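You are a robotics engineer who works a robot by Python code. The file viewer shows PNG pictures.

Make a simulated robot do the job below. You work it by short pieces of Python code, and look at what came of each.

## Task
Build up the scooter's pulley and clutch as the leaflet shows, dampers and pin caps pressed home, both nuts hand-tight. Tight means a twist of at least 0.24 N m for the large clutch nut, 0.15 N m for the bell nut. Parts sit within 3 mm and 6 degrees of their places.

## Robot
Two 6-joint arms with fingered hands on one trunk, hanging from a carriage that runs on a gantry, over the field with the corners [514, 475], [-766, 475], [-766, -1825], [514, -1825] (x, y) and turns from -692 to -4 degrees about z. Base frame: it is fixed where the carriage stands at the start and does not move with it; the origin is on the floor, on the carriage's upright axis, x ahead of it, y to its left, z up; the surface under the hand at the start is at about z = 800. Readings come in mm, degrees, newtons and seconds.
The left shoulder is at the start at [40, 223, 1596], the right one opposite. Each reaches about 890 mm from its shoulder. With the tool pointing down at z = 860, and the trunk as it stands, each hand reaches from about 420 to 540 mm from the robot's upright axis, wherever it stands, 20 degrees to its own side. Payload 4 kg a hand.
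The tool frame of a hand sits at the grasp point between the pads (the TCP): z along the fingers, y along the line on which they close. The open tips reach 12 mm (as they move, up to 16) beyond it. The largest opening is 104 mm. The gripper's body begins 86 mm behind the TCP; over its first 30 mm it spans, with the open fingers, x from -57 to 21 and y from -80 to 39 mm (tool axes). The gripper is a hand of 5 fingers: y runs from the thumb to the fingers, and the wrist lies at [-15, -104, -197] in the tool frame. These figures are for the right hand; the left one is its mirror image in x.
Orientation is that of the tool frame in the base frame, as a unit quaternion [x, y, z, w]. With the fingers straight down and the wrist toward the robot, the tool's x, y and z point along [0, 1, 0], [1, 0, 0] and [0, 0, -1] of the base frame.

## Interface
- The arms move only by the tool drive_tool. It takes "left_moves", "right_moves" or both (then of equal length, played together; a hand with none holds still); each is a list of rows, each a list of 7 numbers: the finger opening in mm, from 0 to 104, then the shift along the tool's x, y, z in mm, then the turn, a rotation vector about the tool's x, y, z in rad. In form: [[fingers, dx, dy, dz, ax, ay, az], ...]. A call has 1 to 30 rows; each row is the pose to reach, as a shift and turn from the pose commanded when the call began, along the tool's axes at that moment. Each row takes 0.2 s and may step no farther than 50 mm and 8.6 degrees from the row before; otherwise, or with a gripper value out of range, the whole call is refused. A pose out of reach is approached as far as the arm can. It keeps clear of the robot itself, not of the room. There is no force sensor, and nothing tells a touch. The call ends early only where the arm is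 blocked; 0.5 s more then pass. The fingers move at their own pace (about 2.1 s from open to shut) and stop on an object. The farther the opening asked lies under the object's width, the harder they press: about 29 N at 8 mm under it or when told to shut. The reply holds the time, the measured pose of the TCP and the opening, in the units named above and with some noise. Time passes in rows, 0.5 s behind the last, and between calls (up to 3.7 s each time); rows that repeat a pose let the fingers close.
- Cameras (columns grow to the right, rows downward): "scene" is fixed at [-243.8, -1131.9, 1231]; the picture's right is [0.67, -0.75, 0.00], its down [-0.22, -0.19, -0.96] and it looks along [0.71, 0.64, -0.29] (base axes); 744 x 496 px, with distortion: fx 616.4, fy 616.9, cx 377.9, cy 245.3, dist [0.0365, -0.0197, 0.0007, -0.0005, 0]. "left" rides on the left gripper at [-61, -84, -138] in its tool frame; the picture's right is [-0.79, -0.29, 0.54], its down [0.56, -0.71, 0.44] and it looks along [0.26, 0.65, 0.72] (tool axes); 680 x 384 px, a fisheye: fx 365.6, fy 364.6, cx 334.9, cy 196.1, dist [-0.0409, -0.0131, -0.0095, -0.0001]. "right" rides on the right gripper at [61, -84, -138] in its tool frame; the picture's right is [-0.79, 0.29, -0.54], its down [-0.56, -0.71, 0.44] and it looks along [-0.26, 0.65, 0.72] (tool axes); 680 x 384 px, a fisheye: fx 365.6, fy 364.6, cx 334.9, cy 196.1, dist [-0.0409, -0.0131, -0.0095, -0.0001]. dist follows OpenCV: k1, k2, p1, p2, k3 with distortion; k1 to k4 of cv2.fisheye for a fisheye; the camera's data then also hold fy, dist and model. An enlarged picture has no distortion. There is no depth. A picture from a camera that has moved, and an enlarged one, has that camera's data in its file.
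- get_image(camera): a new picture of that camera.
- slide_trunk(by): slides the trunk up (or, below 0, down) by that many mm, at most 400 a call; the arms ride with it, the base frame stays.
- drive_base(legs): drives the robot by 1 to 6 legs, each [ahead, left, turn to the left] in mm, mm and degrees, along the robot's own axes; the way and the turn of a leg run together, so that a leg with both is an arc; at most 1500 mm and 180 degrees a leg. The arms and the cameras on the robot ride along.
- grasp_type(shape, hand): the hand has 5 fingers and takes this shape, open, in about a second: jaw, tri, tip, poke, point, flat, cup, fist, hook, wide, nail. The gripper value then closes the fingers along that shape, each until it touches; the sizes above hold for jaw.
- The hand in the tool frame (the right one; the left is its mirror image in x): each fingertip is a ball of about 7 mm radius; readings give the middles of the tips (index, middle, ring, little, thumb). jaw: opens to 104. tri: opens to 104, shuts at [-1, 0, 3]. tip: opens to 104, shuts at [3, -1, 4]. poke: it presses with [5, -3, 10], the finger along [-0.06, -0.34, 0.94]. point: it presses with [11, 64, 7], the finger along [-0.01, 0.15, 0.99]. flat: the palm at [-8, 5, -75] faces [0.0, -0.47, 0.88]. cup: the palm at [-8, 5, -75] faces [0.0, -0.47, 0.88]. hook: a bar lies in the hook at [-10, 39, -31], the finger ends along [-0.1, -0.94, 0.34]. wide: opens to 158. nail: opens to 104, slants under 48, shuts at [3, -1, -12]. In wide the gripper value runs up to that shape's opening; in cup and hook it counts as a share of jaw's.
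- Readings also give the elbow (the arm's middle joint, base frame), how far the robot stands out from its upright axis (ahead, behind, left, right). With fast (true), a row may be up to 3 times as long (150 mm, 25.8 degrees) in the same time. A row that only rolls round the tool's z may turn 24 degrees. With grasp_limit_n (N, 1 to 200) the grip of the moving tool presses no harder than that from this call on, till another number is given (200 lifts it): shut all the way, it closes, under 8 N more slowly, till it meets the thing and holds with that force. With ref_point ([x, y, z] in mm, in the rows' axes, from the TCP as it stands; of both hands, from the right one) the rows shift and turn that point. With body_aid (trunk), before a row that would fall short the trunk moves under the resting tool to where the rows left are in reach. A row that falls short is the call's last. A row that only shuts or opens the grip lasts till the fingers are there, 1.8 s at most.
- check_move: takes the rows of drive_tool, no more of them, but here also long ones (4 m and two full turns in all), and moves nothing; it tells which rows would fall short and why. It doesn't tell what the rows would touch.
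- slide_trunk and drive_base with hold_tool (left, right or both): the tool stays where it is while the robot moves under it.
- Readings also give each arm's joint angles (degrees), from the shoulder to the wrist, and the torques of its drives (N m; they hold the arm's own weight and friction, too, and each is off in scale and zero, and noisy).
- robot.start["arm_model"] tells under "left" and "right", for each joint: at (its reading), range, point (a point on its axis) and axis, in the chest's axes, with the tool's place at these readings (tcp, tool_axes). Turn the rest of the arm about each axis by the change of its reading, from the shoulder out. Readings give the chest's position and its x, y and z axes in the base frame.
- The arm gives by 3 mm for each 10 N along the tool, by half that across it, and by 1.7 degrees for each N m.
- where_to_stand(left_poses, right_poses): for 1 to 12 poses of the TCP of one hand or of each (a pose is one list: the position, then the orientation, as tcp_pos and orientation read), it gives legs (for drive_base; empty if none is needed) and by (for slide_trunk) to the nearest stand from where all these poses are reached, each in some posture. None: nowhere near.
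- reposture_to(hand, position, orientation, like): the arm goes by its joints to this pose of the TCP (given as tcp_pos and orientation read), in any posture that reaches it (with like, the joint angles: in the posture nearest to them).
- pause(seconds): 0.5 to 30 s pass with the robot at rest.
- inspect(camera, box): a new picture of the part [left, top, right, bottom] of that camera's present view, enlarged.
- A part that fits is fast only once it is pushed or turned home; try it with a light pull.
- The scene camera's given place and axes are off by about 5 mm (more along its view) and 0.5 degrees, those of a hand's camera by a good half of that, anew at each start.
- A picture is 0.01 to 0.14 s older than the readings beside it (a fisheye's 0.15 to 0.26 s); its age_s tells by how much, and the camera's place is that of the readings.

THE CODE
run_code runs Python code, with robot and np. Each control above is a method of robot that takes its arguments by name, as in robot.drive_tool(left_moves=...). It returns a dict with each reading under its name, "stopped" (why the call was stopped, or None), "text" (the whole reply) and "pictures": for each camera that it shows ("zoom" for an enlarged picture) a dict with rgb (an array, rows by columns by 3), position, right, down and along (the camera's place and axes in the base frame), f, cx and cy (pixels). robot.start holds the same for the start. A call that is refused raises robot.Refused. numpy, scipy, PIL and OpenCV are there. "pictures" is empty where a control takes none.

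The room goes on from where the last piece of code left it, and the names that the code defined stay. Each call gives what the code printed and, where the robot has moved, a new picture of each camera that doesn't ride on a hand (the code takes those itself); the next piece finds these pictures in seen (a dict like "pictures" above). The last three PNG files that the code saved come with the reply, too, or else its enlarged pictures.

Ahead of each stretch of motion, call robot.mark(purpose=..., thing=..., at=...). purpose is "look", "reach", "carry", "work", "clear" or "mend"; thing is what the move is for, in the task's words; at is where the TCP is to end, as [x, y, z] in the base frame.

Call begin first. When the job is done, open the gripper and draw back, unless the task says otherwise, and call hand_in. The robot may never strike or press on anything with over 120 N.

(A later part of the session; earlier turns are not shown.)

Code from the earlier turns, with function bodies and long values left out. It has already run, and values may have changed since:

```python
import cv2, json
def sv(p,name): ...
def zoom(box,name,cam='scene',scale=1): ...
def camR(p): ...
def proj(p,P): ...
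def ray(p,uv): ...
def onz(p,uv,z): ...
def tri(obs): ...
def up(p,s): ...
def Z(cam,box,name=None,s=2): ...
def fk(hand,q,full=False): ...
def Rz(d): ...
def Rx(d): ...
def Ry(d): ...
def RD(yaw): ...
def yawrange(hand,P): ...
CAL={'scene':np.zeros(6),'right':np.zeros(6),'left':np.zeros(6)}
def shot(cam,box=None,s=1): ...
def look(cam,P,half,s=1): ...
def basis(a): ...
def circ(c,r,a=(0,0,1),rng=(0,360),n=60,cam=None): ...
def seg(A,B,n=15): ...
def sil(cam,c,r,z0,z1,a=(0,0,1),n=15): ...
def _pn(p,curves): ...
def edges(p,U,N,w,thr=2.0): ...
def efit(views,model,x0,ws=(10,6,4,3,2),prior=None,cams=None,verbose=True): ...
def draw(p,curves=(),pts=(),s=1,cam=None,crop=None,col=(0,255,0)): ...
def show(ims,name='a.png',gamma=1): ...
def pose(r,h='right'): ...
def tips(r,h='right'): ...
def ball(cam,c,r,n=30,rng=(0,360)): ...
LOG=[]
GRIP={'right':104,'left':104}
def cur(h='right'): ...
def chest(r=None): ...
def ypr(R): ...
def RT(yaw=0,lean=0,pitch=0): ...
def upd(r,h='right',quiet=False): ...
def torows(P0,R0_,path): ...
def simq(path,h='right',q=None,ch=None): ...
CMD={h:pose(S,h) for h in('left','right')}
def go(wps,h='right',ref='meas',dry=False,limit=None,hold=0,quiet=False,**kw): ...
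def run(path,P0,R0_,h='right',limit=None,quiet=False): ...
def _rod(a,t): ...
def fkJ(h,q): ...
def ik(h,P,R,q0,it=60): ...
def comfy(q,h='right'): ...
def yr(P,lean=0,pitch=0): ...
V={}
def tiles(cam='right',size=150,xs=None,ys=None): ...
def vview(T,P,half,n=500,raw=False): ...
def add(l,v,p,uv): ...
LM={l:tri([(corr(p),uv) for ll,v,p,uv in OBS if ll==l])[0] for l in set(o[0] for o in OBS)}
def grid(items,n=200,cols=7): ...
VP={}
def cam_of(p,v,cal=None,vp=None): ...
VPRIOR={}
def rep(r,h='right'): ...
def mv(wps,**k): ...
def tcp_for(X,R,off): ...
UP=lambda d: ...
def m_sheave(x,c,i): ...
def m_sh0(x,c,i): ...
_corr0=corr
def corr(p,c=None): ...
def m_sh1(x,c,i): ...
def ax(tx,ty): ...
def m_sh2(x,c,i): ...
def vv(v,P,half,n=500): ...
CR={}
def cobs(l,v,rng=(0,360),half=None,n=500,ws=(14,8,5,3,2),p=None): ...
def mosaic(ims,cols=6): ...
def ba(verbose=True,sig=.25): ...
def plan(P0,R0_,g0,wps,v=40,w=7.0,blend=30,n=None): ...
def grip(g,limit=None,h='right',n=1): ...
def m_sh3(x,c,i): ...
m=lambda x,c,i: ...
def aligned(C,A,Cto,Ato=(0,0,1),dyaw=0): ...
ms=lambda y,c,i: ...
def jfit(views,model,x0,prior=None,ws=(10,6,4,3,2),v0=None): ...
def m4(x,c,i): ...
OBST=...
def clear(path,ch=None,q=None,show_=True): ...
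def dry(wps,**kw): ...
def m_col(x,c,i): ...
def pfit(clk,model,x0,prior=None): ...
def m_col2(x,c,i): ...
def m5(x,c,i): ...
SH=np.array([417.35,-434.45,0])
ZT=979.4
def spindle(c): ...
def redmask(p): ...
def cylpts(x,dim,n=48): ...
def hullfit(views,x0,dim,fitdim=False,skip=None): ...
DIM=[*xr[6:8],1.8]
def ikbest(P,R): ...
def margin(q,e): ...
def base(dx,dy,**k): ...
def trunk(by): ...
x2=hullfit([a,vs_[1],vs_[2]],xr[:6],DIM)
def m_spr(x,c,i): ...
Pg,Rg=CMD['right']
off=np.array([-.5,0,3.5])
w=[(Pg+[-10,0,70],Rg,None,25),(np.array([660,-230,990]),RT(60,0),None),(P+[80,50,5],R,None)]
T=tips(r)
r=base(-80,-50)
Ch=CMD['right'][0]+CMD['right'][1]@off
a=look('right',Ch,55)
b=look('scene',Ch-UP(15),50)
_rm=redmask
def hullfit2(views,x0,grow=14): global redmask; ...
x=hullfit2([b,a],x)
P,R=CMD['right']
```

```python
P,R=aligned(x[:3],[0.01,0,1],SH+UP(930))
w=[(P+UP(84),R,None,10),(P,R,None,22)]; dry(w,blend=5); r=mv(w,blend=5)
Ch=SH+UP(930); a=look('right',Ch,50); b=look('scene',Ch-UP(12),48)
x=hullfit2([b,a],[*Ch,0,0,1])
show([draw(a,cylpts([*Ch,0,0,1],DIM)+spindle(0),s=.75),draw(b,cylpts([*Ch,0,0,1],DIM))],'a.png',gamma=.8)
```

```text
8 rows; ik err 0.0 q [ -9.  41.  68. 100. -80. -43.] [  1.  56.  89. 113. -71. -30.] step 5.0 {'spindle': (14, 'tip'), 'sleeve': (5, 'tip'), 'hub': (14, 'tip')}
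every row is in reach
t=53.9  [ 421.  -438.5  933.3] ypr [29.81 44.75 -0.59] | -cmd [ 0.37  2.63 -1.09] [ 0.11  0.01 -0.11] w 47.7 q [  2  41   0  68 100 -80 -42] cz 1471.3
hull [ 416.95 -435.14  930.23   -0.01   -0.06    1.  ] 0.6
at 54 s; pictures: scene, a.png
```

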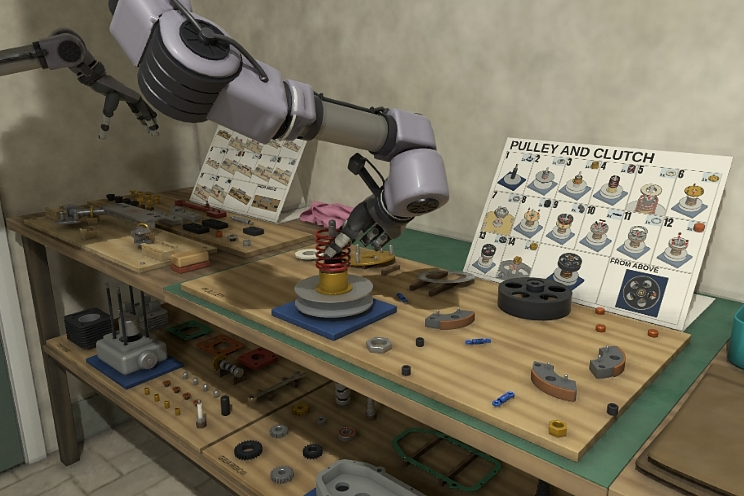

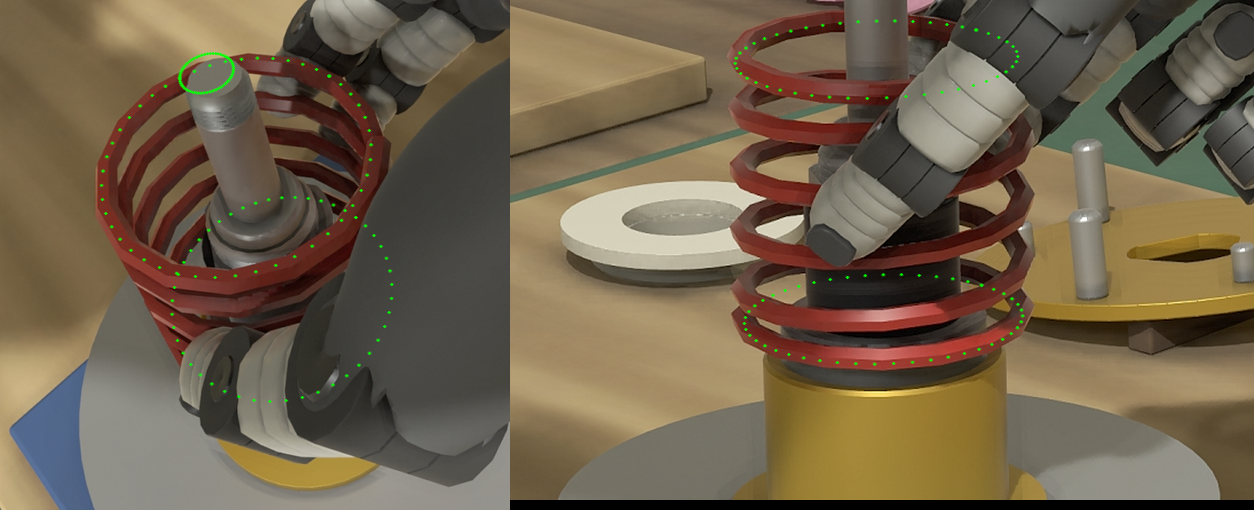

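```python
P,R=CMD['right']; r=mv([(P-UP(13),R,None,5)])
b=look('scene',SH+UP(905),48); x=hullfit2([b],[*SH[:2],917,0,0,1],6)
c=corr(b); dv=proj(c,x[:3])[0]-proj(c,SH+UP(917))[0]; print(dv)
if np.abs(dv).max()<8:
    r=mv([(P-UP(30),R,None,8),(P-UP(35.3),R,None,4)],blend=0); b=look('scene',SH+UP(895),48)
show([draw(b,cylpts([*SH[:2],894.5,0,0,1],DIM))],'a.png',gamma=.8)
```

```text
t=55.0  [ 420.7 -440.1  921.4] ypr [29.81 44.75 -0.59] | -cmd [0.07 1.03 0.01] [ 0.11  0.01 -0.11] w 47.6 q [  3  40   0  65  99 -80 -45] cz 1471.3
hull [ 430.7  -420.33  910.06    0.     -0.03    1.  ] 0.28
[-0.49  3.06]
t=56.5  [ 421.5 -440.2  899.5] ypr [29.81 44.75 -0.59] | -cmd [0.87 0.93 0.41] [ 0.11  0.01 -0.11] w 47.0 q [  7  37   0  57  96 -82 -50] cz 1471.3
at 56 s; pictures: scene, a.png
```

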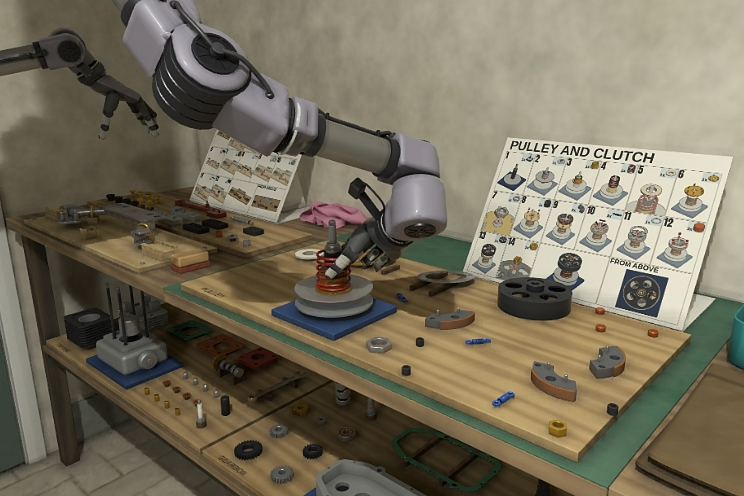

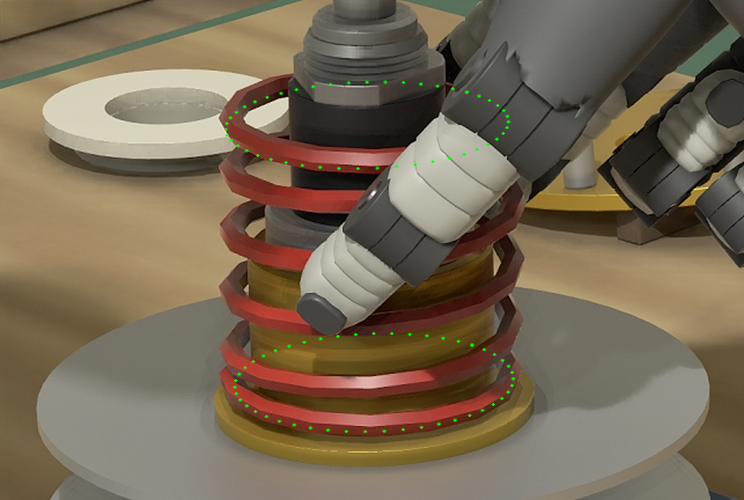

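```python
V['s9']=tiles(xs=[130,260],ys=[20,130,234])+[look('right',SH+UP(ZT),10)]
OBST['hub']=(SH[:2],29,923)
P0,R_=CMD['right']; R=RT(25,0); PW=np.r_[LM['washer'][:2],829.7]-R@[-.5,0,0]
w=[(P0+R_@[-4,0,-40],R_,78,25),(P0+R_@[0,0,-45]+[25,0,80],RT(30,35),80),(np.array([540,-330,1000]),RT(28,15),82),(PW+UP(55),R,84)]
dry(w,blend=40)
robot.mark(purpose='clear',thing='red spring',at=[440,-470,1000])
r=grip(74)
robot.mark(purpose='reach',thing='spring washer',at=list(PW))
r=mv(w,blend=40)
V['s10']=tiles(xs=[130,260],ys=[20,130,234])
b=look('scene',SH+UP(895),48); x=hullfit2([b],[*SH[:2],894,0,0,1],6)
ims=[cobs('washer','s10',ws=(16,8,5,3,2)),cobs('washerO','s10',(80,280),ws=(16,8,5,3,2)),cobs('spin','s9',half=9,ws=(25,14,8,5,3,2),n=300),cobs('washer','s9',ws=(16,8,5,3,2)),cobs('washerO','s9',(80,280),ws=(16,8,5,3,2))]
G=[(v+' '+l,vv(v,LM[l],20,250),LM[l]) for v,l in(('s10','fnut'),('s10','post'),('s9','fnut'),('s9','post'),('s9','pinL1'))]
show(np.vstack([mosaic(ims,5),grid(G,cols=5)]),'a.png',gamma=.8); show(draw(b,cylpts([*SH[:2],894,0,0,1],DIM),s=.7),'b.png')
```

```text
15 rows; ik err 0.0 q [ -1. -13.  56.   4. -84. -50.] [ 10.  48. 103.  99. -53. -17.] step 14.0 {'spindle': (20, 'tip'), 'sleeve': (11, 'tip'), 'hub': (-3, 'tip'), 'disc': (24, 'tip')}
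right hand would fall short: row 14, 15, 16 (row 14: the arm would meet the robot's body; short by 13.0 mm and 1.0 degrees; another posture of the arm reaches the last pose; with body_aid the robot looks for a place from which the rows are in reach)
t=58.2  [ 420.7 -439.9  899.6] ypr [29.81 44.75 -0.59] | -cmd [0.07 1.23 0.51] [ 0.11  0.01 -0.11] w 74.0 q [  7  37   0  57  96 -82 -50] cz 1471.3
   tips [[9.7, 44.1, 3.7], [-10.5, 44.9, 4.0]] [0.6, -44.7, 3.2]
t=61.4  [ 592.4 -189.   894.3] ypr [25.16  0.98 -0.05] | -cmd [ -2.82 -13.92   9.6 ] [0.91 0.37 0.16] w 82.5 q [ 10 -11   0  80   6 -56 -28] cz 1471.3
hull [ 413.59 -437.59  896.43    0.02    0.01    1.  ] 0.3
at 61 s; pictures: scene, a.png, b.png
```

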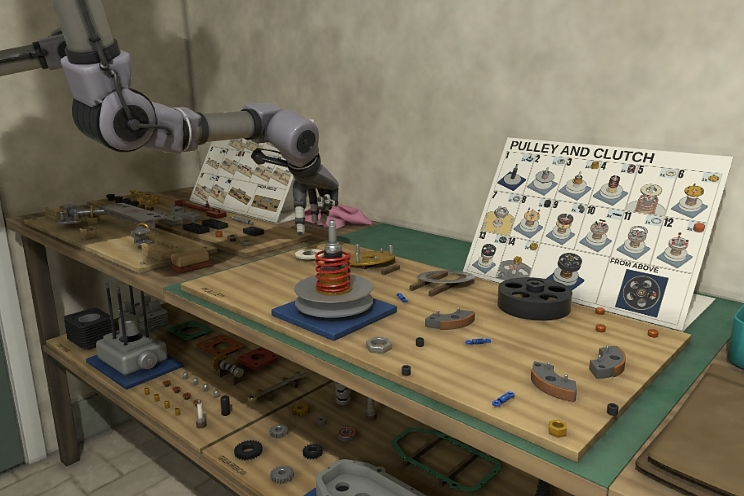

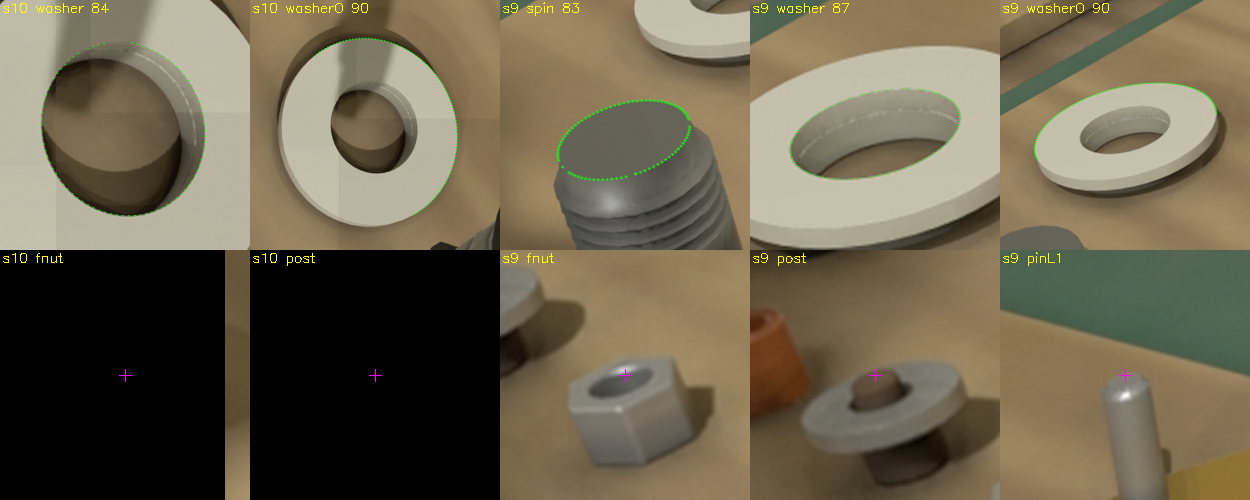

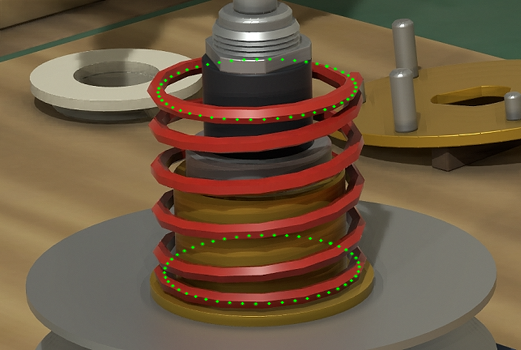

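```python
class Stop(Exception): pass
def mv(wps,check=True,limit=None,hold=0,quiet=False,**kw):
    path=plan(*CMD['right'],GRIP['right'],wps,**kw); path+=path[-1:]*hold
    if check:
        t=robot.check_move(right_moves=torows(*CMD['right'],path[::int(np.ceil(len(path)/29))]+path[-1:]))['text']
        if not t.startswith('every row'): raise Stop(t[:500])
    r=run(path,*CMD['right'],'right',limit,quiet)
    if r['stopped'] or 'short' in r['text']: print(r['text'][:300]); CMD['right']=cur()
    return r
print(LOG[-1]['text'][:300])
for i,(u,v) in {2:(621,380),3:(875,380),4:(1125,381)}.items():
    nm,p,P=G[i]; vn,l=nm.split(); add(l,vn,p,(u%250,v%250))
VPRIOR['s10']=(np.zeros(6),np.r_[[np.radians(.3)]*3,[4]*3])
sav=({k:v.copy() for k,v in CAL.items()},{k:v.copy() for k,v in LM.items()},{k:v.copy() for k,v in VP.items()},dict(CR))
lsd=ba()
for l in ('spin','washer','e1'): print(l,LM[l],lsd[l])
```

```text
clock: 61.4
left_tcp_pos: [470.5, 310.4, 1052.8]
left_orientation: [0.767, 0.642, -0.001, 0.0]
left_grip_width: 103.6
left_shape: jaw
left_fingertips: [[-11.9, 58.4, 3.5], [10.0, 59.2, 4.0], [30.9, 59.0, 0.6], [55.1, 54.5, -17.9], [0.6, -58.9, 1.0]]
left_joint angles: [-17.6, 37.3, 0.0, 126.6, 28.6,
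rms 0.17 [('fnut', 'scene', np.float64(0.58))] []
scene [ 0.03 -0.11  0.24] [-4.01  1.98 -1.36]
right [-0.22 -0.02  0.24] [-1.98 -0.71  0.63]
s0 [0.   0.02 0.04] [ 0.09 -0.14  0.64]
s1 [-0.1   0.08  0.12] [ 0.07  0.63 -1.02]
s10 [-0.06 -0.03 -0.03] [-0.36 -0.07  0.84]
s2 [ 0.07 -0.05 -0.09] [-0.55 -0.79 -0.22]
s3 [ 0.02  0.05 -0.13] [ 0.03 -3.43 -4.39]
s4 [-0.01 -0.04 -0.02] [ 0.13  0.12 -0.43]
s5 [ 0.02 -0.05 -0.04] [-0.49 -0.02  0.2 ]
s6 [-0.06 -0.01  0.01] [ 0.46 -0.46  0.39]
s7 [0.02 0.04 0.11] [0.26 1.04 0.31]
s8 [-0.04 -0.01 -0.  ] [-0.34  0.3   0.13]
s9 [ 0.05  0.03 -0.06] [ 0.14 -0.71  0.1 ]
{'bore': 15.21, 'ci': 20.17, 'frim': 65.07, 'rim': 64.99, 'spin': 4.87, 'wi': 15.39, 'wo': 31.04}
spin [ 417.45 -434.75  979.1 ] [0.84 0.81 1.16]
washer [ 595.75 -175.75  827.12] [1.01 0.87 1.3 ]
e1 [ 547.82 -466.92  821.94] [0.94 0.92 1.29]
at 61 s; pictures: none, as the robot has not moved
```

```python
SH=np.array([417.45,-434.75,0]); ZT=979.1; ZB=816.9
CMD['right']=cur(); r=base(0,35)
R=RT(25,0); PW=np.r_[LM['washer'][:2],829.8]-R@[-.5,0,0]
w=[(PW+UP(25),R,82,20),(PW,R,80,10)]; r=mv(w)
a=look('right',LM['washer'],55); b=look('scene',LM['washer']+UP(10),42); T=tips(r)
W_=[circ(LM['washer'],15.39),circ(LM['washer'],31.04)]
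show([draw(a,W_,T,s=.75),draw(b,W_,T)],'a.png',gamma=.8)
```

```text
base [ 69.4 -48.6  -0.1] -> [ 70.5 -13.2  -0.3]
t=62.5  [ 592.3 -152.6  892.6] ypr [25.16  1.14 -0.09] | -cmd [-0.6   0.5  -0.85] [ 0.08  0.02 -0.  ] w 82.5 q [  9 -11   0  80   7 -56 -28] cz 1472.1
t=64.0  [ 595.7 -175.2  829.2] ypr [25.16  0.19  0.12] | -cmd [ 0.17  0.1  -0.6 ] [0.12 0.19 0.16] w 80.6 q [ 13  -7   0  64  12 -44 -32] cz 1472.1
at 64 s; pictures: scene, a.png
```

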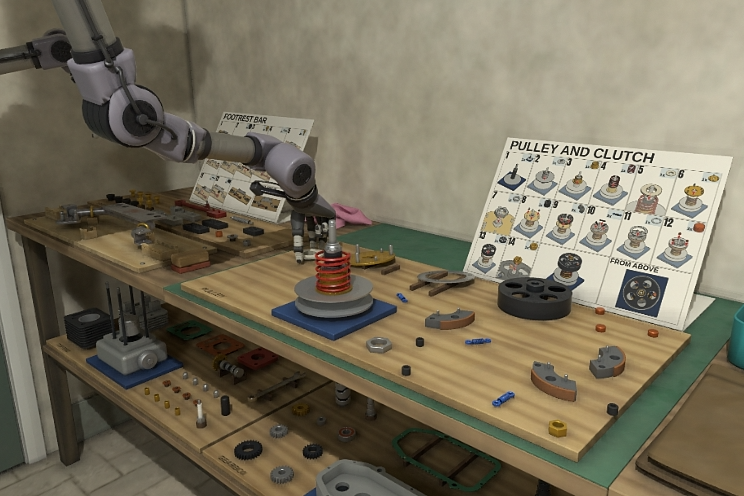

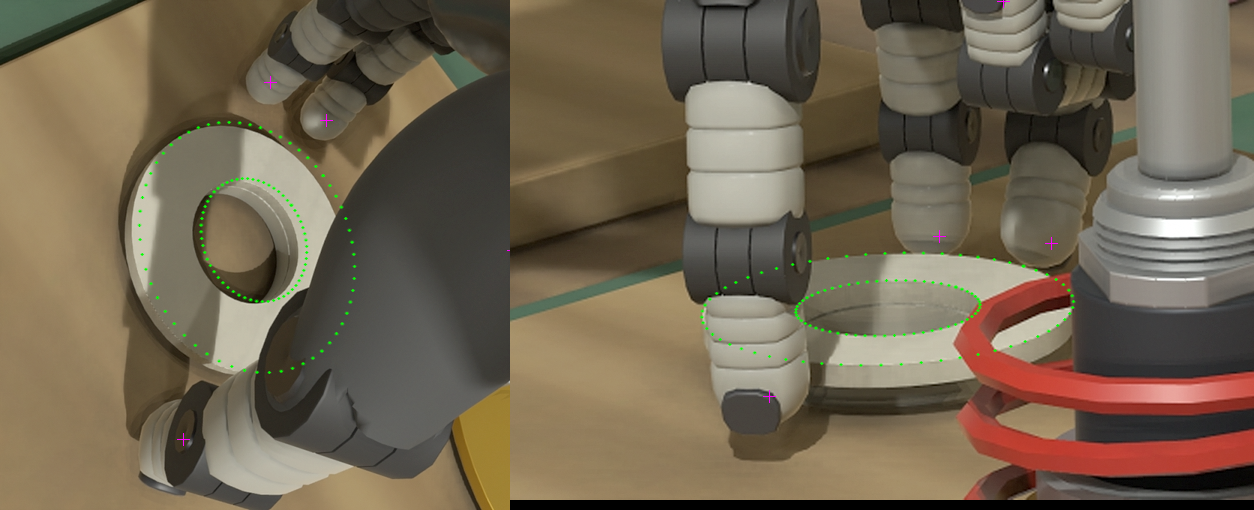

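```python
VS=np.r_[[np.radians(.15)]*3,[2.5]*3]
def tooltrue(v):
    "the tool's pose in the world, from a hand picture whose pose was fitted"
    c0=_corr0(v,CAL['right']); c1=corr(v); dR=camR(c1).T@camR(c0); P,R=cur()
    return c1['position']+dR@(P-c0['position']),dR@R
def m_wash(x,c,i):
    C=np.array(x[:3]); A=ax(*x[3:5]); return [circ(C,15.39,A),circ(C,31.04,A,rng=(80,280),cam=c),circ(C-4*A,31.04,A,rng=(-70,70),cam=c)]
x=jfit([a,b],m_wash,[*LM['washer'],0,0],prior=[3,3,.05,.05,.05],ws=(16,10,6,4,3,2))
Pt,Rt=tooltrue(a); print('true-cmd',Pt-CMD['right'][0],'washer in tool',Rt.T@(x[:3]-Pt))
show([draw(a,m_wash(x,corr(a),0),s=.6),draw(b,m_wash(x,corr(b),0),s=.7)],'a.png',gamma=.8)
```

```text
fit [ 595.72 -175.74  827.11    0.02    0.02    0.      0.     -0.      2.04   -1.     -1.98] ['80% in, med 0.14', '72% in, med 0.43']
true-cmd [ 0.45 -0.41  2.38] washer in tool [ 0.07 -0.24  5.07]
at 64 s; pictures: a.png
```

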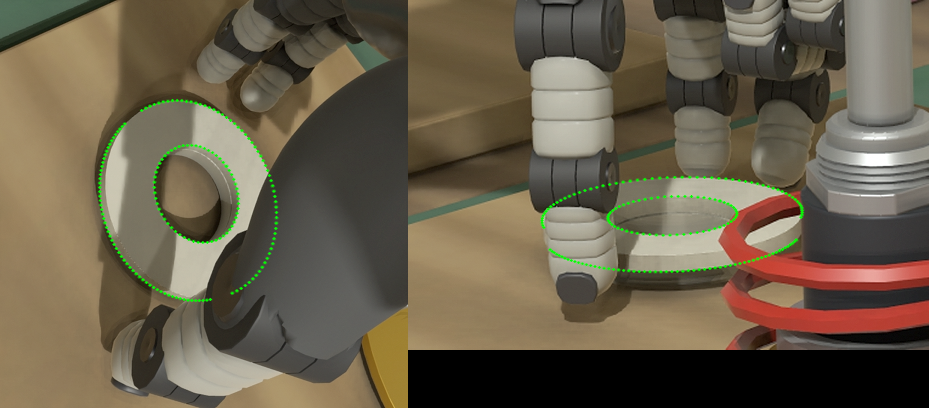

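```python
P,R=CMD['right']; r=mv([(P-UP(2.8),R,72)]); r=grip(48,limit=15)
a=look('right',LM['washer'],50); b=look('scene',LM['washer']+UP(10),42)
x=jfit([a,b],m_wash,[*LM['washer'],0,0],prior=[3,3,2,3,3],ws=(16,10,6,4,3,2),v0=[0,0,0,2,-1,-2])
Pt,Rt=tooltrue(a); off=Rt.T@(x[:3]-Pt); print('in tool',off)
if abs(x[2]-827.1)<1.5 and np.hypot(*x[3:])<4 and 45<r['right_grip_width']:
    robot.mark(purpose='carry',thing='spring washer',at=[417,-435,930])
    Pg,Rg=CMD['right']; R=RT(-10,0); P=tcp_for(SH+UP(1004),R,off)
    w=[(Pg+[-5,-8,70],Rg,None,25),(np.r_[P[:2]+[70,110],1010],RT(5,0),None),(P,R,None,30)]
    dry(w,blend=50); r=mv(w,blend=50)
    Ch=SH+UP(1004); a=look('right',Ch-UP(12),50); b=look('scene',Ch-UP(20),42)
    def m6(x,c,i): return m_wash(x,c,i)
    x=jfit([a,b],m6,[*Ch,0,0],ws=(16,10,6,4,3,2))
show([draw(a,m_wash(x,corr(a),0)+spindle(0),s=.75),draw(b,m_wash(x,corr(b),0))],'a.png',gamma=.8)
```

```text
t=64.7  [ 594.6 -174.7  826.5] ypr [25.32  0.13  0.22] | -cmd [-0.93  0.6  -0.5 ] [0.03 0.25 0.32] w 69.7 q [ 13  -7   0  63  12 -44 -32] cz 1472.1
t=66.0  [ 594.7 -174.7  826.8] ypr [25.07  0.13  0.22] | -cmd [-0.83  0.6  -0.2 ] [0.03 0.25 0.07] w 53.4 q [ 13  -7   0  63  12 -44 -32] cz 1472.1
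   tips [[9.0, 33.7, 4.0], [-9.4, 33.6, 4.0]] [-0.6, -34.8, 2.4]
fit [ 594.96 -176.05  827.26    0.23    0.35   -0.     -0.     -0.      0.71   -0.18    1.33] ['68% in, med 0.29', '66% in, med 0.33']
in tool [-0.52 -1.42 -1.01]
15 rows; ik err 0.0 q [-32.  -8.  67.   9. -70. -31.] [ 12.  42. 122.  14. -46.  40.] step 10.0 {'spindle': (23, 'tip'), 'table': (12, 'tip')}
every row is in reach
t=69.5  [ 418.6 -434.  1003.3] ypr [-9.65 -0.3  -0.35] | -cmd [-0.34  0.48  0.31] [-0.35 -0.29  0.34] w 52.6 q [-32  42   0 122  12 -52  40] cz 1472.1
fit [ 417.4  -434.3  1003.65   -0.36    1.42    0.      0.     -0.      0.23   -1.12   -0.61] ['64% in, med 0.31', '82% in, med 0.19']
at 69 s; pictures: scene, a.png
```

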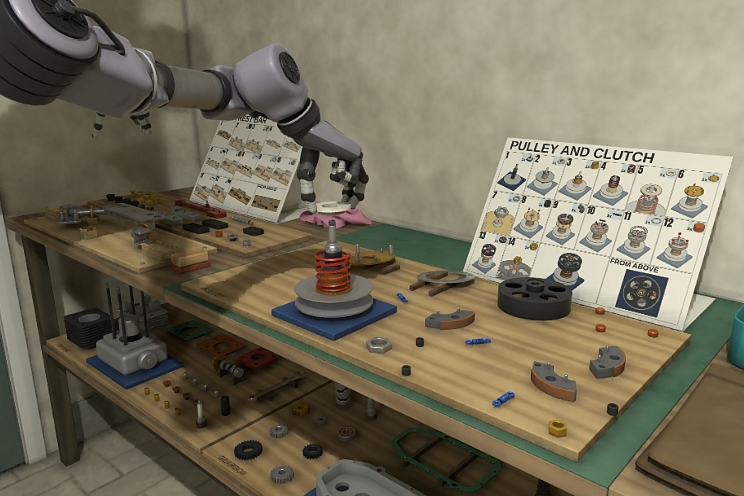

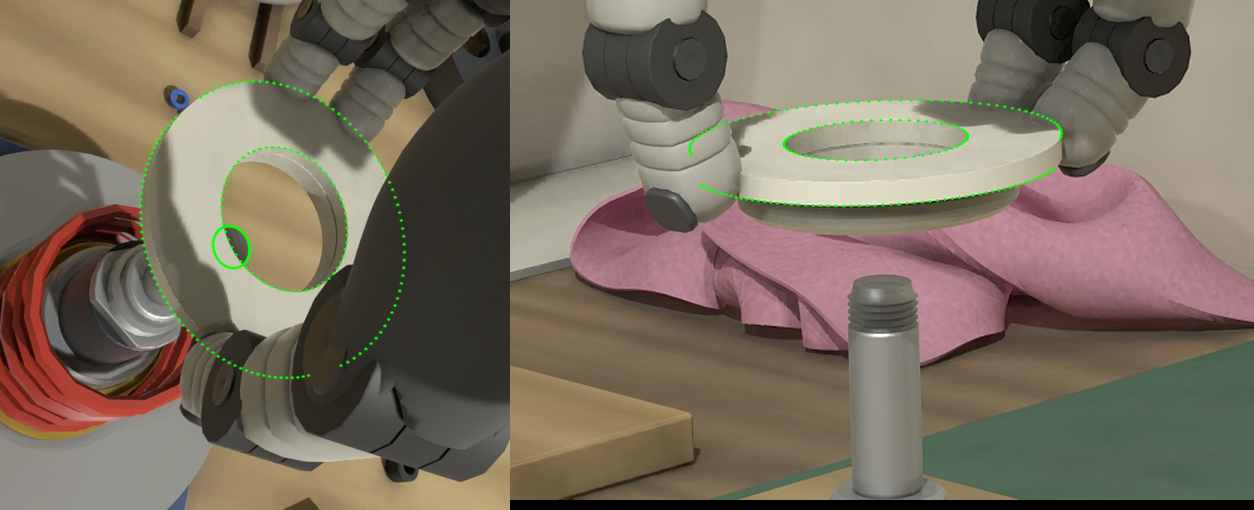

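```python
P,R=aligned(x[:3],ax(*x[3:5]),SH+UP(945))
r=mv([(P+UP(50),R,None,10),(P,R,None,18)],blend=5)
Ch=SH+UP(945); a=look('right',Ch+UP(5),48); b=look('scene',Ch-UP(10),40)
def m6(x,c,i): return m_wash(x,c,i)+([] if c['cam']=='scene' else spindle(c)+sil(c,SH,6.05,948,967))
VS=np.r_[[np.radians(.12)]*3,[1.0]*3]
x=jfit([a,b],m6,[*Ch,0,0],ws=(12,8,6,4,3,2)); print('bottom',x[:3]-ax(*x[3:5])*10-SH)
e=x[:3]-ax(*x[3:5])*10-SH
if np.hypot(*e[:2])<1.5 and np.hypot(*x[3:])<1.5:
    P,R=aligned(x[:3],ax(*x[3:5]),SH+UP(943.5))
    r=mv([(P,R,None,1.5),(P-UP(9),R,None,3.5)],blend=0)
    Ch=SH+UP(934.5); a=look('right',Ch+UP(5),48); b=look('scene',Ch-UP(10),40); x=jfit([a,b],m6,[*Ch,0,0],ws=(12,8,6,4,3,2))
show([draw(a,m6(x,corr(a),0),s=.75),draw(b,m6(x,corr(b),0))],'a.png',gamma=.8)
```

```text
t=70.9  [ 418.  -434.8  944.3] ypr [-9.97  1.01  0.5 ] | -cmd [-0.99  0.12 -0.03] [-0.34 -0.05  0.02] w 52.6 q [-28  32   0 112  13 -47  29] cz 1472.1
fit [ 416.83 -435.73  944.6     0.31    0.05   -0.      0.     -0.      1.16    0.59   -1.42] ['31% in, med 0.90', '72% in, med 0.27']
bottom [ -0.68  -0.99 934.6 ]
t=72.2  [ 419.6 -432.1  935.5] ypr [-9.9   1.45  0.13] | -cmd [-0.01  1.84  1.26] [-0.02 -0.18  0.09] w 52.6 q [-27  31   0 110  13 -46  28] cz 1472.1
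fit [ 417.89 -434.76  935.43   -0.26   -0.17   -0.      0.     -0.      1.65   -0.24    0.29] ['49% in, med 0.39', '68% in, med 0.41']
at 72 s; pictures: scene, a.png
```

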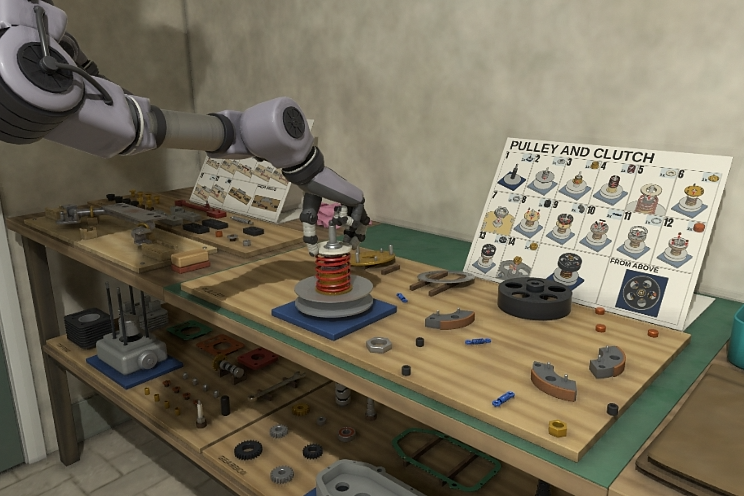

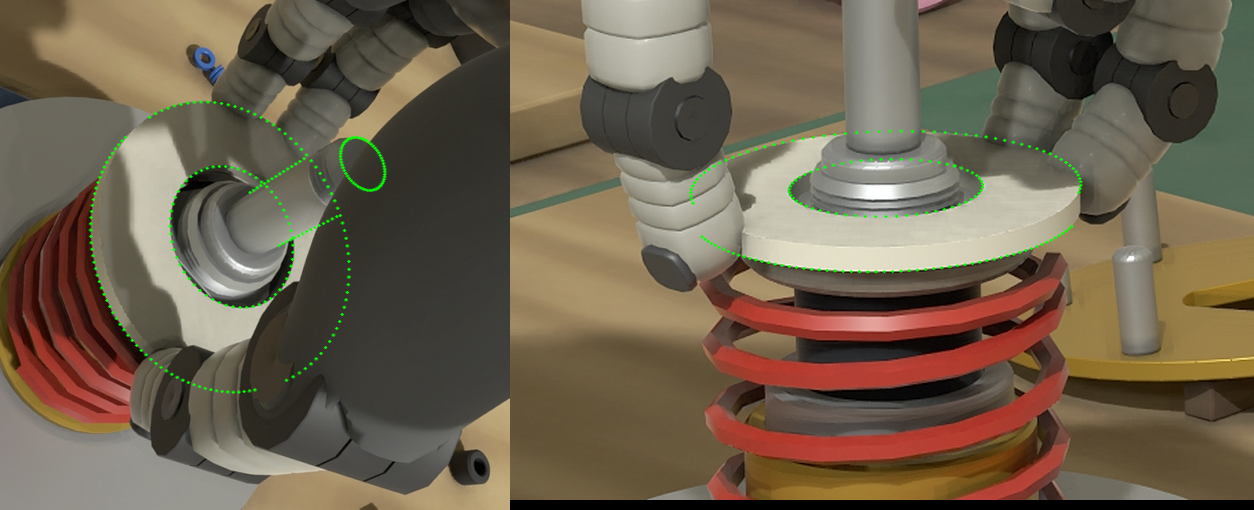

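```python
P,R=CMD['right']; r=mv([(P+[-.3,0,-6.8],R,None,3.5)])
Ch=SH+UP(928.5); a=look('right',Ch+UP(5),48); a2=look('right',SH+UP(932),19); b=look('scene',Ch-UP(5),40); x=jfit([a,b],m6,[*Ch,0,0],ws=(12,8,6,4,3,2))
a2['vp']=a['vp']
def keyshape(C,ang,R_,F,A=(0,0,1),n=8):
    "three flats at distance F, their normals at ang+120k; returns 3 flats and 3 arcs"
    u,v,A=basis(A); C=np.array(C,float); h=np.degrees(np.arccos(F/R_)); pt=lambda t:C+R_*(np.cos(np.radians(t))*u+np.sin(np.radians(t))*v)
    return [seg(pt(ang+120*k-h),pt(ang+120*k+h),n+2)[1:-1] for k in range(3)]+[circ(C,R_,A,rng=(ang+120*k+h+4,ang+120*k+120-h-4),n=n) for k in range(3)]
def rect(p,z,C,half,n=500,A=(0,0,1)):
    "the picture as seen from straight above on the plane at C (x up, y left)"
    u,v,A=basis(A); g=np.linspace(half,-half,n); X=np.array([C[0],C[1],z])+g[:,None,None]*u+g[None,:,None]*v; U=proj(corr(p),X.reshape(-1,3)).reshape(n,n,2).astype(np.float32)
    return cv2.remap(p['rgb'],U[...,0],U[...,1],cv2.INTER_CUBIC)
k7=vv('s7',SH+UP(931),20,600); k0=vv('s0',SH+UP(931),20,600); ks=vv('scene0',SH+UP(931),20,600)
show([draw(a2,s=.6),draw(b,m6(x,corr(b),0),s=.8)],'a.png',gamma=.8)
show([rect(k,932.5,SH,20,400) for k in(k7,k0,a2)],'b.png',gamma=.7)
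```

```text
t=73.2  [ 418.1 -434.8  926.7] ypr [-9.9   1.45  0.13] | -cmd [-1.21 -0.86 -0.74] [-0.02 -0.18  0.09] w 52.3 q [-27  30   0 108  13 -45  27] cz 1472.1
fit [ 417.75 -434.76  928.28   -0.06   -0.11    0.      0.     -0.      1.47   -0.64    0.45] ['46% in, med 0.28', '69% in, med 0.23']
at 73 s; pictures: scene, a.png, b.png
```

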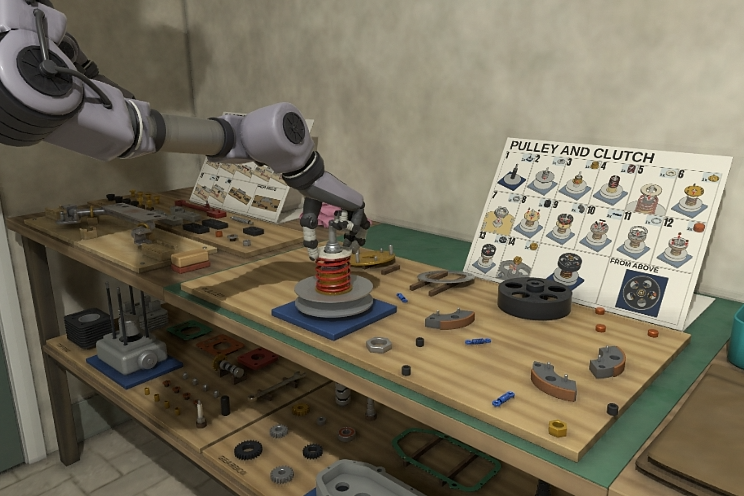

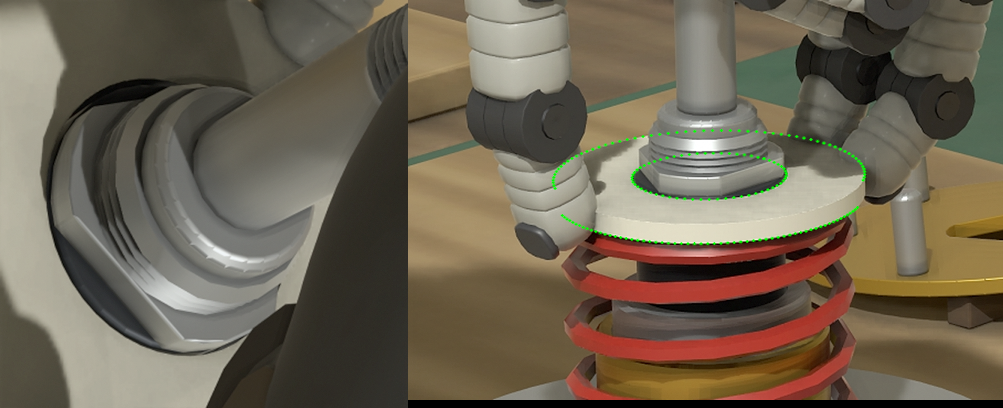

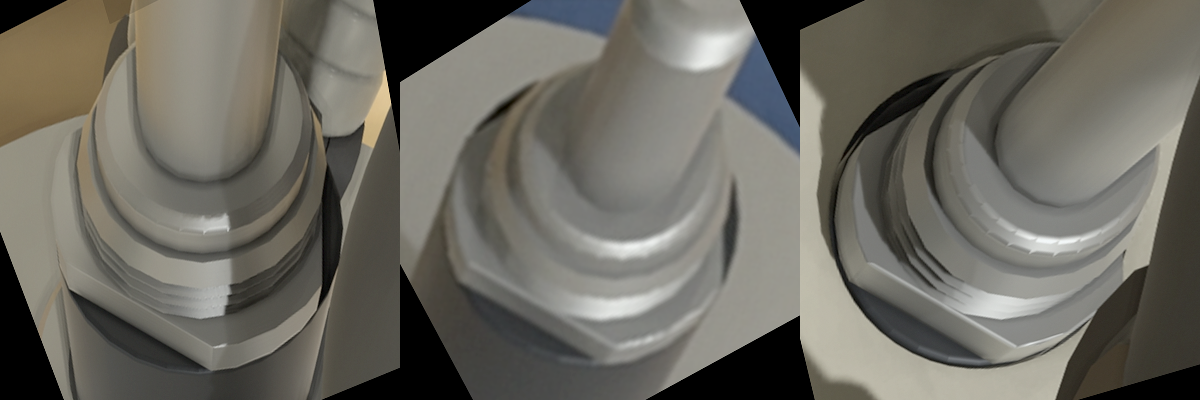

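```python
Lp=np.array([LM[k] for k in('pinL1','pinL2','pinL3')]); Sp=np.array([LM[k] for k in('pinS1','pinS2','pinS3')])
nA=np.cross(Lp[1]-Lp[0],Lp[2]-Lp[0]); nA/=np.linalg.norm(nA)*np.sign(nA[2]); print(nA,(Lp.mean(0)-Sp.mean(0))@nA,np.linalg.norm(Lp-Lp.mean(0),axis=1),np.linalg.norm(Sp-Sp.mean(0),axis=1))
PD=dict(R=55,T=4,rl=46.7,rs=41.7,ds=49.3,hl=22,hs=10,kR=15,kF=12.3,kd=0,pl=4,ps=3)
def frame(x):
    u,v,A=basis(ax(*x[3:5])); C=np.array(x[:3]); return C,A,(lambda r_,t,z=0:C+r_*(np.cos(np.radians(t+x[5]))*u+np.sin(np.radians(t+x[5]))*v)+A*z)
def m_plate(x,c,i=0,D=None,key=True):
    D=D or PD; C,A,pt=frame(x); o=[circ(C,D['R'],A,rng=(80,280),cam=c,n=50),circ(C-A*D['T'],D['R'],A,rng=(-70,70),cam=c,n=40)]
    for k in range(3): o+=sil(c,pt(D['rl'],120*k),D['pl'],2,D['hl']-3,A,n=8)+sil(c,pt(D['rs'],120*k+D['ds']),D['ps'],1.5,D['hs']-2.5,A,n=4)+[circ(pt(D['rl'],120*k),D['pl'],A,rng=(-60,60),cam=c,n=4),circ(pt(D['rs'],120*k+D['ds']),D['ps'],A,rng=(-60,60),cam=c,n=4)]
    if key: o+=keyshape(C,x[5]+D['kd'],D['kR'],D['kF'],A)
    return o
C=Lp.mean(0)-22*nA; x0=[*C,np.degrees(nA[0]/nA[2]),np.degrees(nA[1]/nA[2]),73.2]
pv=[vv(v,C,68,800) for v in('s5','s6','s8','scene0')]
ks_=['R','T','rl','rs','ds','pl','ps']
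xp=efit(pv,lambda x,c,i:m_plate(x[:6],c,i,{**PD,**dict(zip(ks_,x[6:]))},False),x0+[PD[k] for k in ks_],ws=(10,6,4,3,2)); PD.update(zip(ks_,xp[6:])); xp=xp[:6]
print((Lp.mean(0)-xp[:3])@nA,(Sp.mean(0)-xp[:3])@nA)
show([draw(pv[1],m_plate(xp,corr(pv[1]),key=False),s=.7),rect(vv('s8',C,25,600),xp[2],xp,20,400,ax(*xp[3:5])),rect(vv('s5',C,25,600),xp[2],xp,20,400,ax(*xp[3:5]))],'a.png',gamma=.8)
```

```text
[0.   0.12 0.99] 12.218592986067028 [47.06 47.03 46.85] [41.98 41.91 41.71]
fit [ 661.63 -289.45  826.72    0.06    7.04   73.46   54.93    4.04   47.04   42.03   48.98    3.98    2.96] ['81% in, med 0.47', '80% in, med 0.44', '86% in, med 0.47', '88% in, med 0.32']
20.95695064772892 8.73835766166189
at 73 s; pictures: a.png
```

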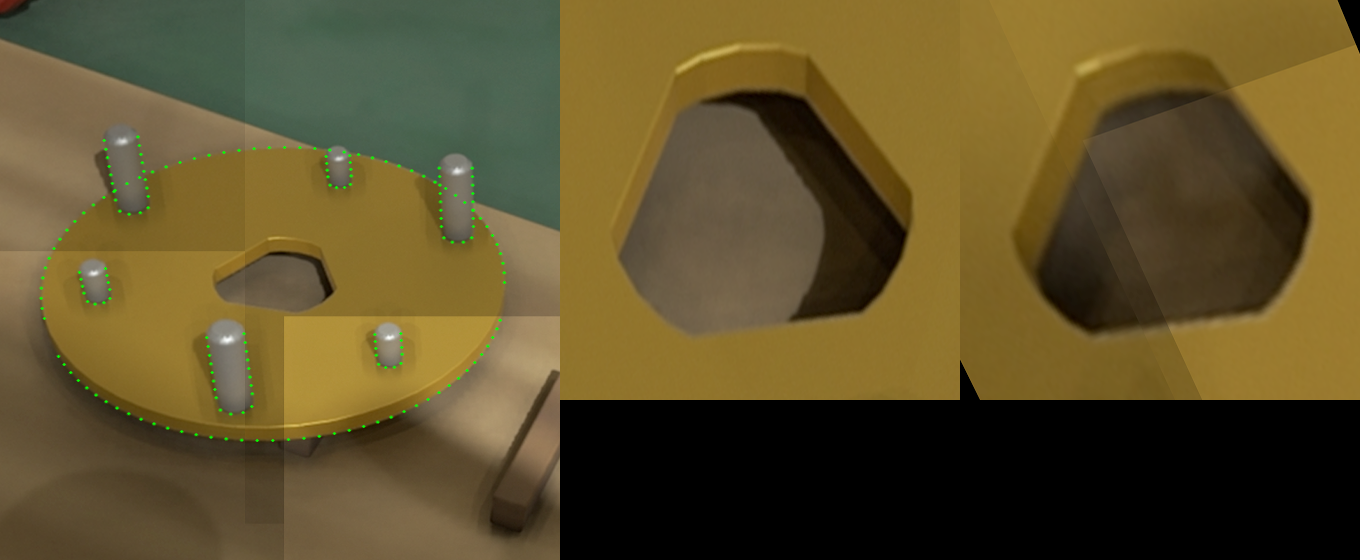

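```python
PD.update(hl=21,hs=9)
kv=[vv(v,xp[:3],25,500) for v in('s5','s6','s8','s7')]
def m_key(y,c,i):
    x=np.r_[xp[:2]+y[3:5],xp[2:]]; C,A,pt=frame(x); return keyshape(C,x[5]+y[0],y[1],y[2],A,n=12)
y=efit(kv,m_key,[-5.5,15.2,12.4,0,0],ws=(6,4,3,2)); PD.update(kd=y[0],kR=y[1],kF=y[2])
k7=vv('s7',SH+UP(931),20,600)
def m_sk(y,c,i): return keyshape(SH+[y[3],y[4],928.5],y[0],y[1],y[2],n=14)[1:2]
yk=efit([k7,a2,vv('s0',SH+UP(931),20,600)],m_sk,[30.7,14.5,12,0,0],prior=[5,.01,.5,.01,.01],ws=(8,5,3,2))
P0,R_=CMD['right']; RP=RT(0,-7); C,A,pt=frame(xp); PP=C+A*2.5-RP@[0,0,0]
w=[(P0+UP(80),RT(-8,0),80,25),(np.array([560,-340,1000]),RT(-3,-4),100),(PP+A*65,RP,104)]
dry(w,blend=40)
robot.mark(purpose='clear',thing='spring washer',at=[418,-435,1005])
r=grip(74,limit=200)
robot.mark(purpose='reach',thing='drive plate',at=list(PP))
r=mv(w,blend=40); r=upd(robot.grasp_type(shape='wide',hand='right')); GRIP['right']=158; print(r['right_fingertips'])
a=look('right',xp[:3],70); b=look('scene',xp[:3],50); s_=look('scene',SH+UP(925),40)
x=efit([s_],m_wash,[*SH[:2],927.5,0,0],prior=[.3,.3,5,2,2])
x=jfit([a,b],m_plate,xp,prior=[3,3,3,1,1,3],ws=(10,6,4,3,2))
show([draw(a,m_plate(x,corr(a)),s=.75),draw(s_,s=.9)],'a.png',gamma=.8)
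```

```text
fit [-5.97 15.07 12.45 -0.01 -0.14] ['68% in, med 0.76', '62% in, med 0.94', '61% in, med 0.57', '51% in, med 0.89']
fit [29.99 14.5  12.15 -0.    0.  ] ['100% in, med 0.26', '28% in, med 0.57', '64% in, med 1.05']
14 rows; ik err 0.0 q [-30.  -3.  62. -12. -69.   1.] [ 19.  39. 120.  14. -45.  34.] step 12.0 {'spindle': (18, 'tip'), 'sleeve': (9, 'tip'), 'hub': (6, 'tip')}
every row is in reach
t=74.6  [ 418.1 -434.8  926.8] ypr [-9.9   1.45  0.13] | -cmd [-1.21 -0.86 -0.64] [-0.02 -0.18  0.09] w 75.3 q [-27  30   0 108  13 -45  27] cz 1472.1
   tips [[9.7, 43.3, 4.8], [-9.9, 43.4, 4.2]] [0.0, -46.5, 3.1]
t=77.7  [ 661.2 -280.   895.3] ypr [ 0.07 -6.98  0.17] | -cmd [-0.5   1.22  1.59] [0.02 0.17 0.07] w 98.0 q [ 20  -3   0  62 -12 -45   3] cz 1472.1
t=78.6  [ 660.8 -280.5  895.2] ypr [ 0.08 -6.89  0.09] | -cmd [-0.9   0.72  1.49] [0.11 0.09 0.08] w 156.1 q [ 20  -3   0  62 -12 -45   3] cz 1472.1
[[14.1, 84.0, -16.2], [-10.6, 84.6, -15.1], [-32.9, 75.9, -13.1], [-57.2, 70.0, -30.0], [0.4, -83.9, -14.0]]
fit [ 417.73 -435.    928.03    0.13    0.13] ['83% in, med 0.19']
fit [ 661.42 -289.76  826.77    0.12    7.13   73.49    0.      0.     -0.      0.85   -0.17    1.17] ['82% in, med 0.34', '81% in, med 0.24']
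at 79 s; pictures: scene, a.png
```

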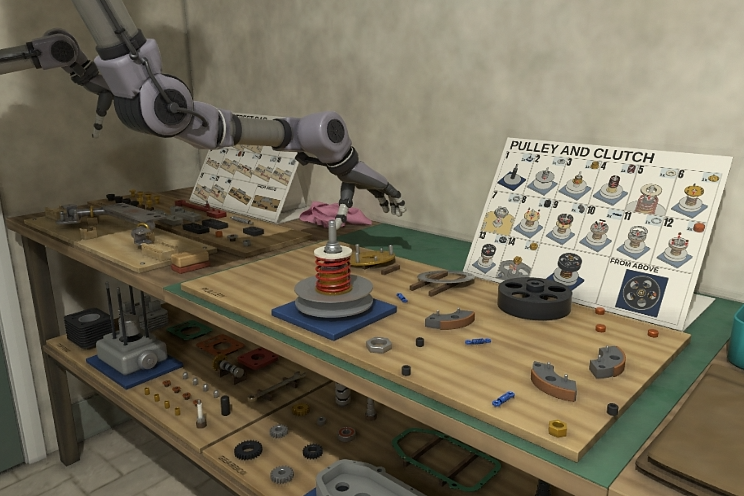

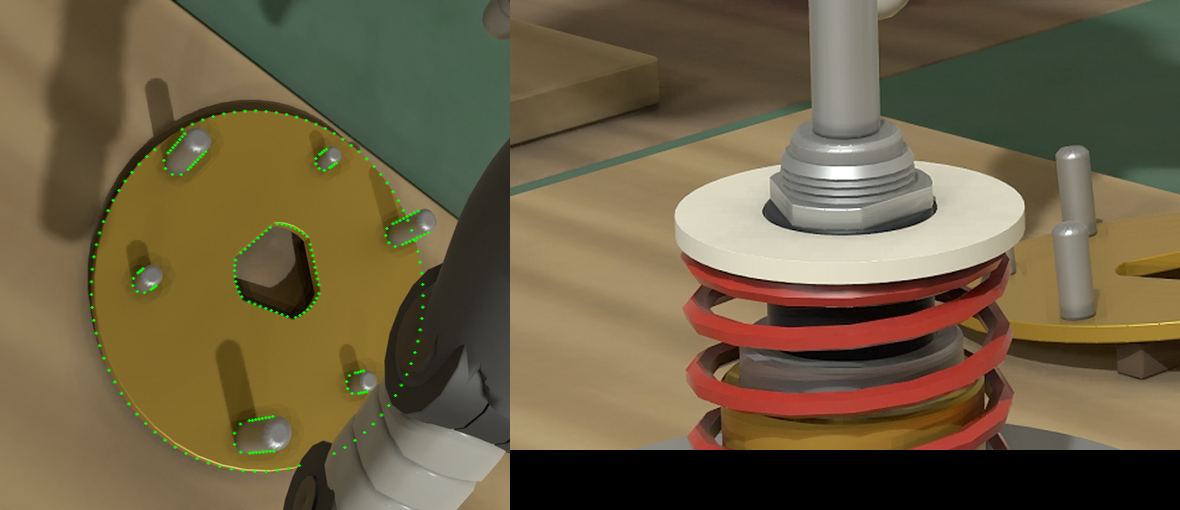

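```python
OBST['hub']=(SH[:2],31,928); xp=x
C,A,pt=frame(xp); PP=C+A*2.5
r=mv([(PP+A*20,RP,124,10),(PP+A*7,RP,124,6)]); print(r['right_fingertips'])
a=look('right',xp[:3],70); b=look('scene',xp[:3]+UP(8),50)
x=jfit([a,b],m_plate,xp,prior=[.3,.3,.3,.2,.2,.3],ws=(10,6,4,3,2)); Pt,Rt=tooltrue(a); print('true-cmd',Pt-CMD['right'][0],'in tool',Rt.T@(x[:3]-Pt))
T=tips(r); show([draw(a,m_plate(x,corr(a)),T,s=.75),draw(b,[],T)],'a.png',gamma=.8)
```

```text
t=80.8  [ 659.9 -288.9  835.4] ypr [ 0.08 -6.89  0.09] | -cmd [-1.54 -0.32 -0.8 ] [0.11 0.09 0.08] w 123.3 q [ 24  -2   0  44 -14 -31   8] cz 1472.1
[[11.8, 68.2, -3.2], [-9.8, 69.2, -1.0], [-32.2, 70.2, -5.9], [-57.6, 63.7, -24.6], [0.0, -67.9, -2.9]]
fit [ 661.42 -289.67  826.73    0.1     7.07   73.46   -0.      0.     -0.      0.84    0.38    0.19] ['59% in, med 0.35', '80% in, med 0.23']
true-cmd [-1.48 -1.35 -0.48] in tool [1.34 1.48 8.89]
at 81 s; pictures: scene, a.png
```

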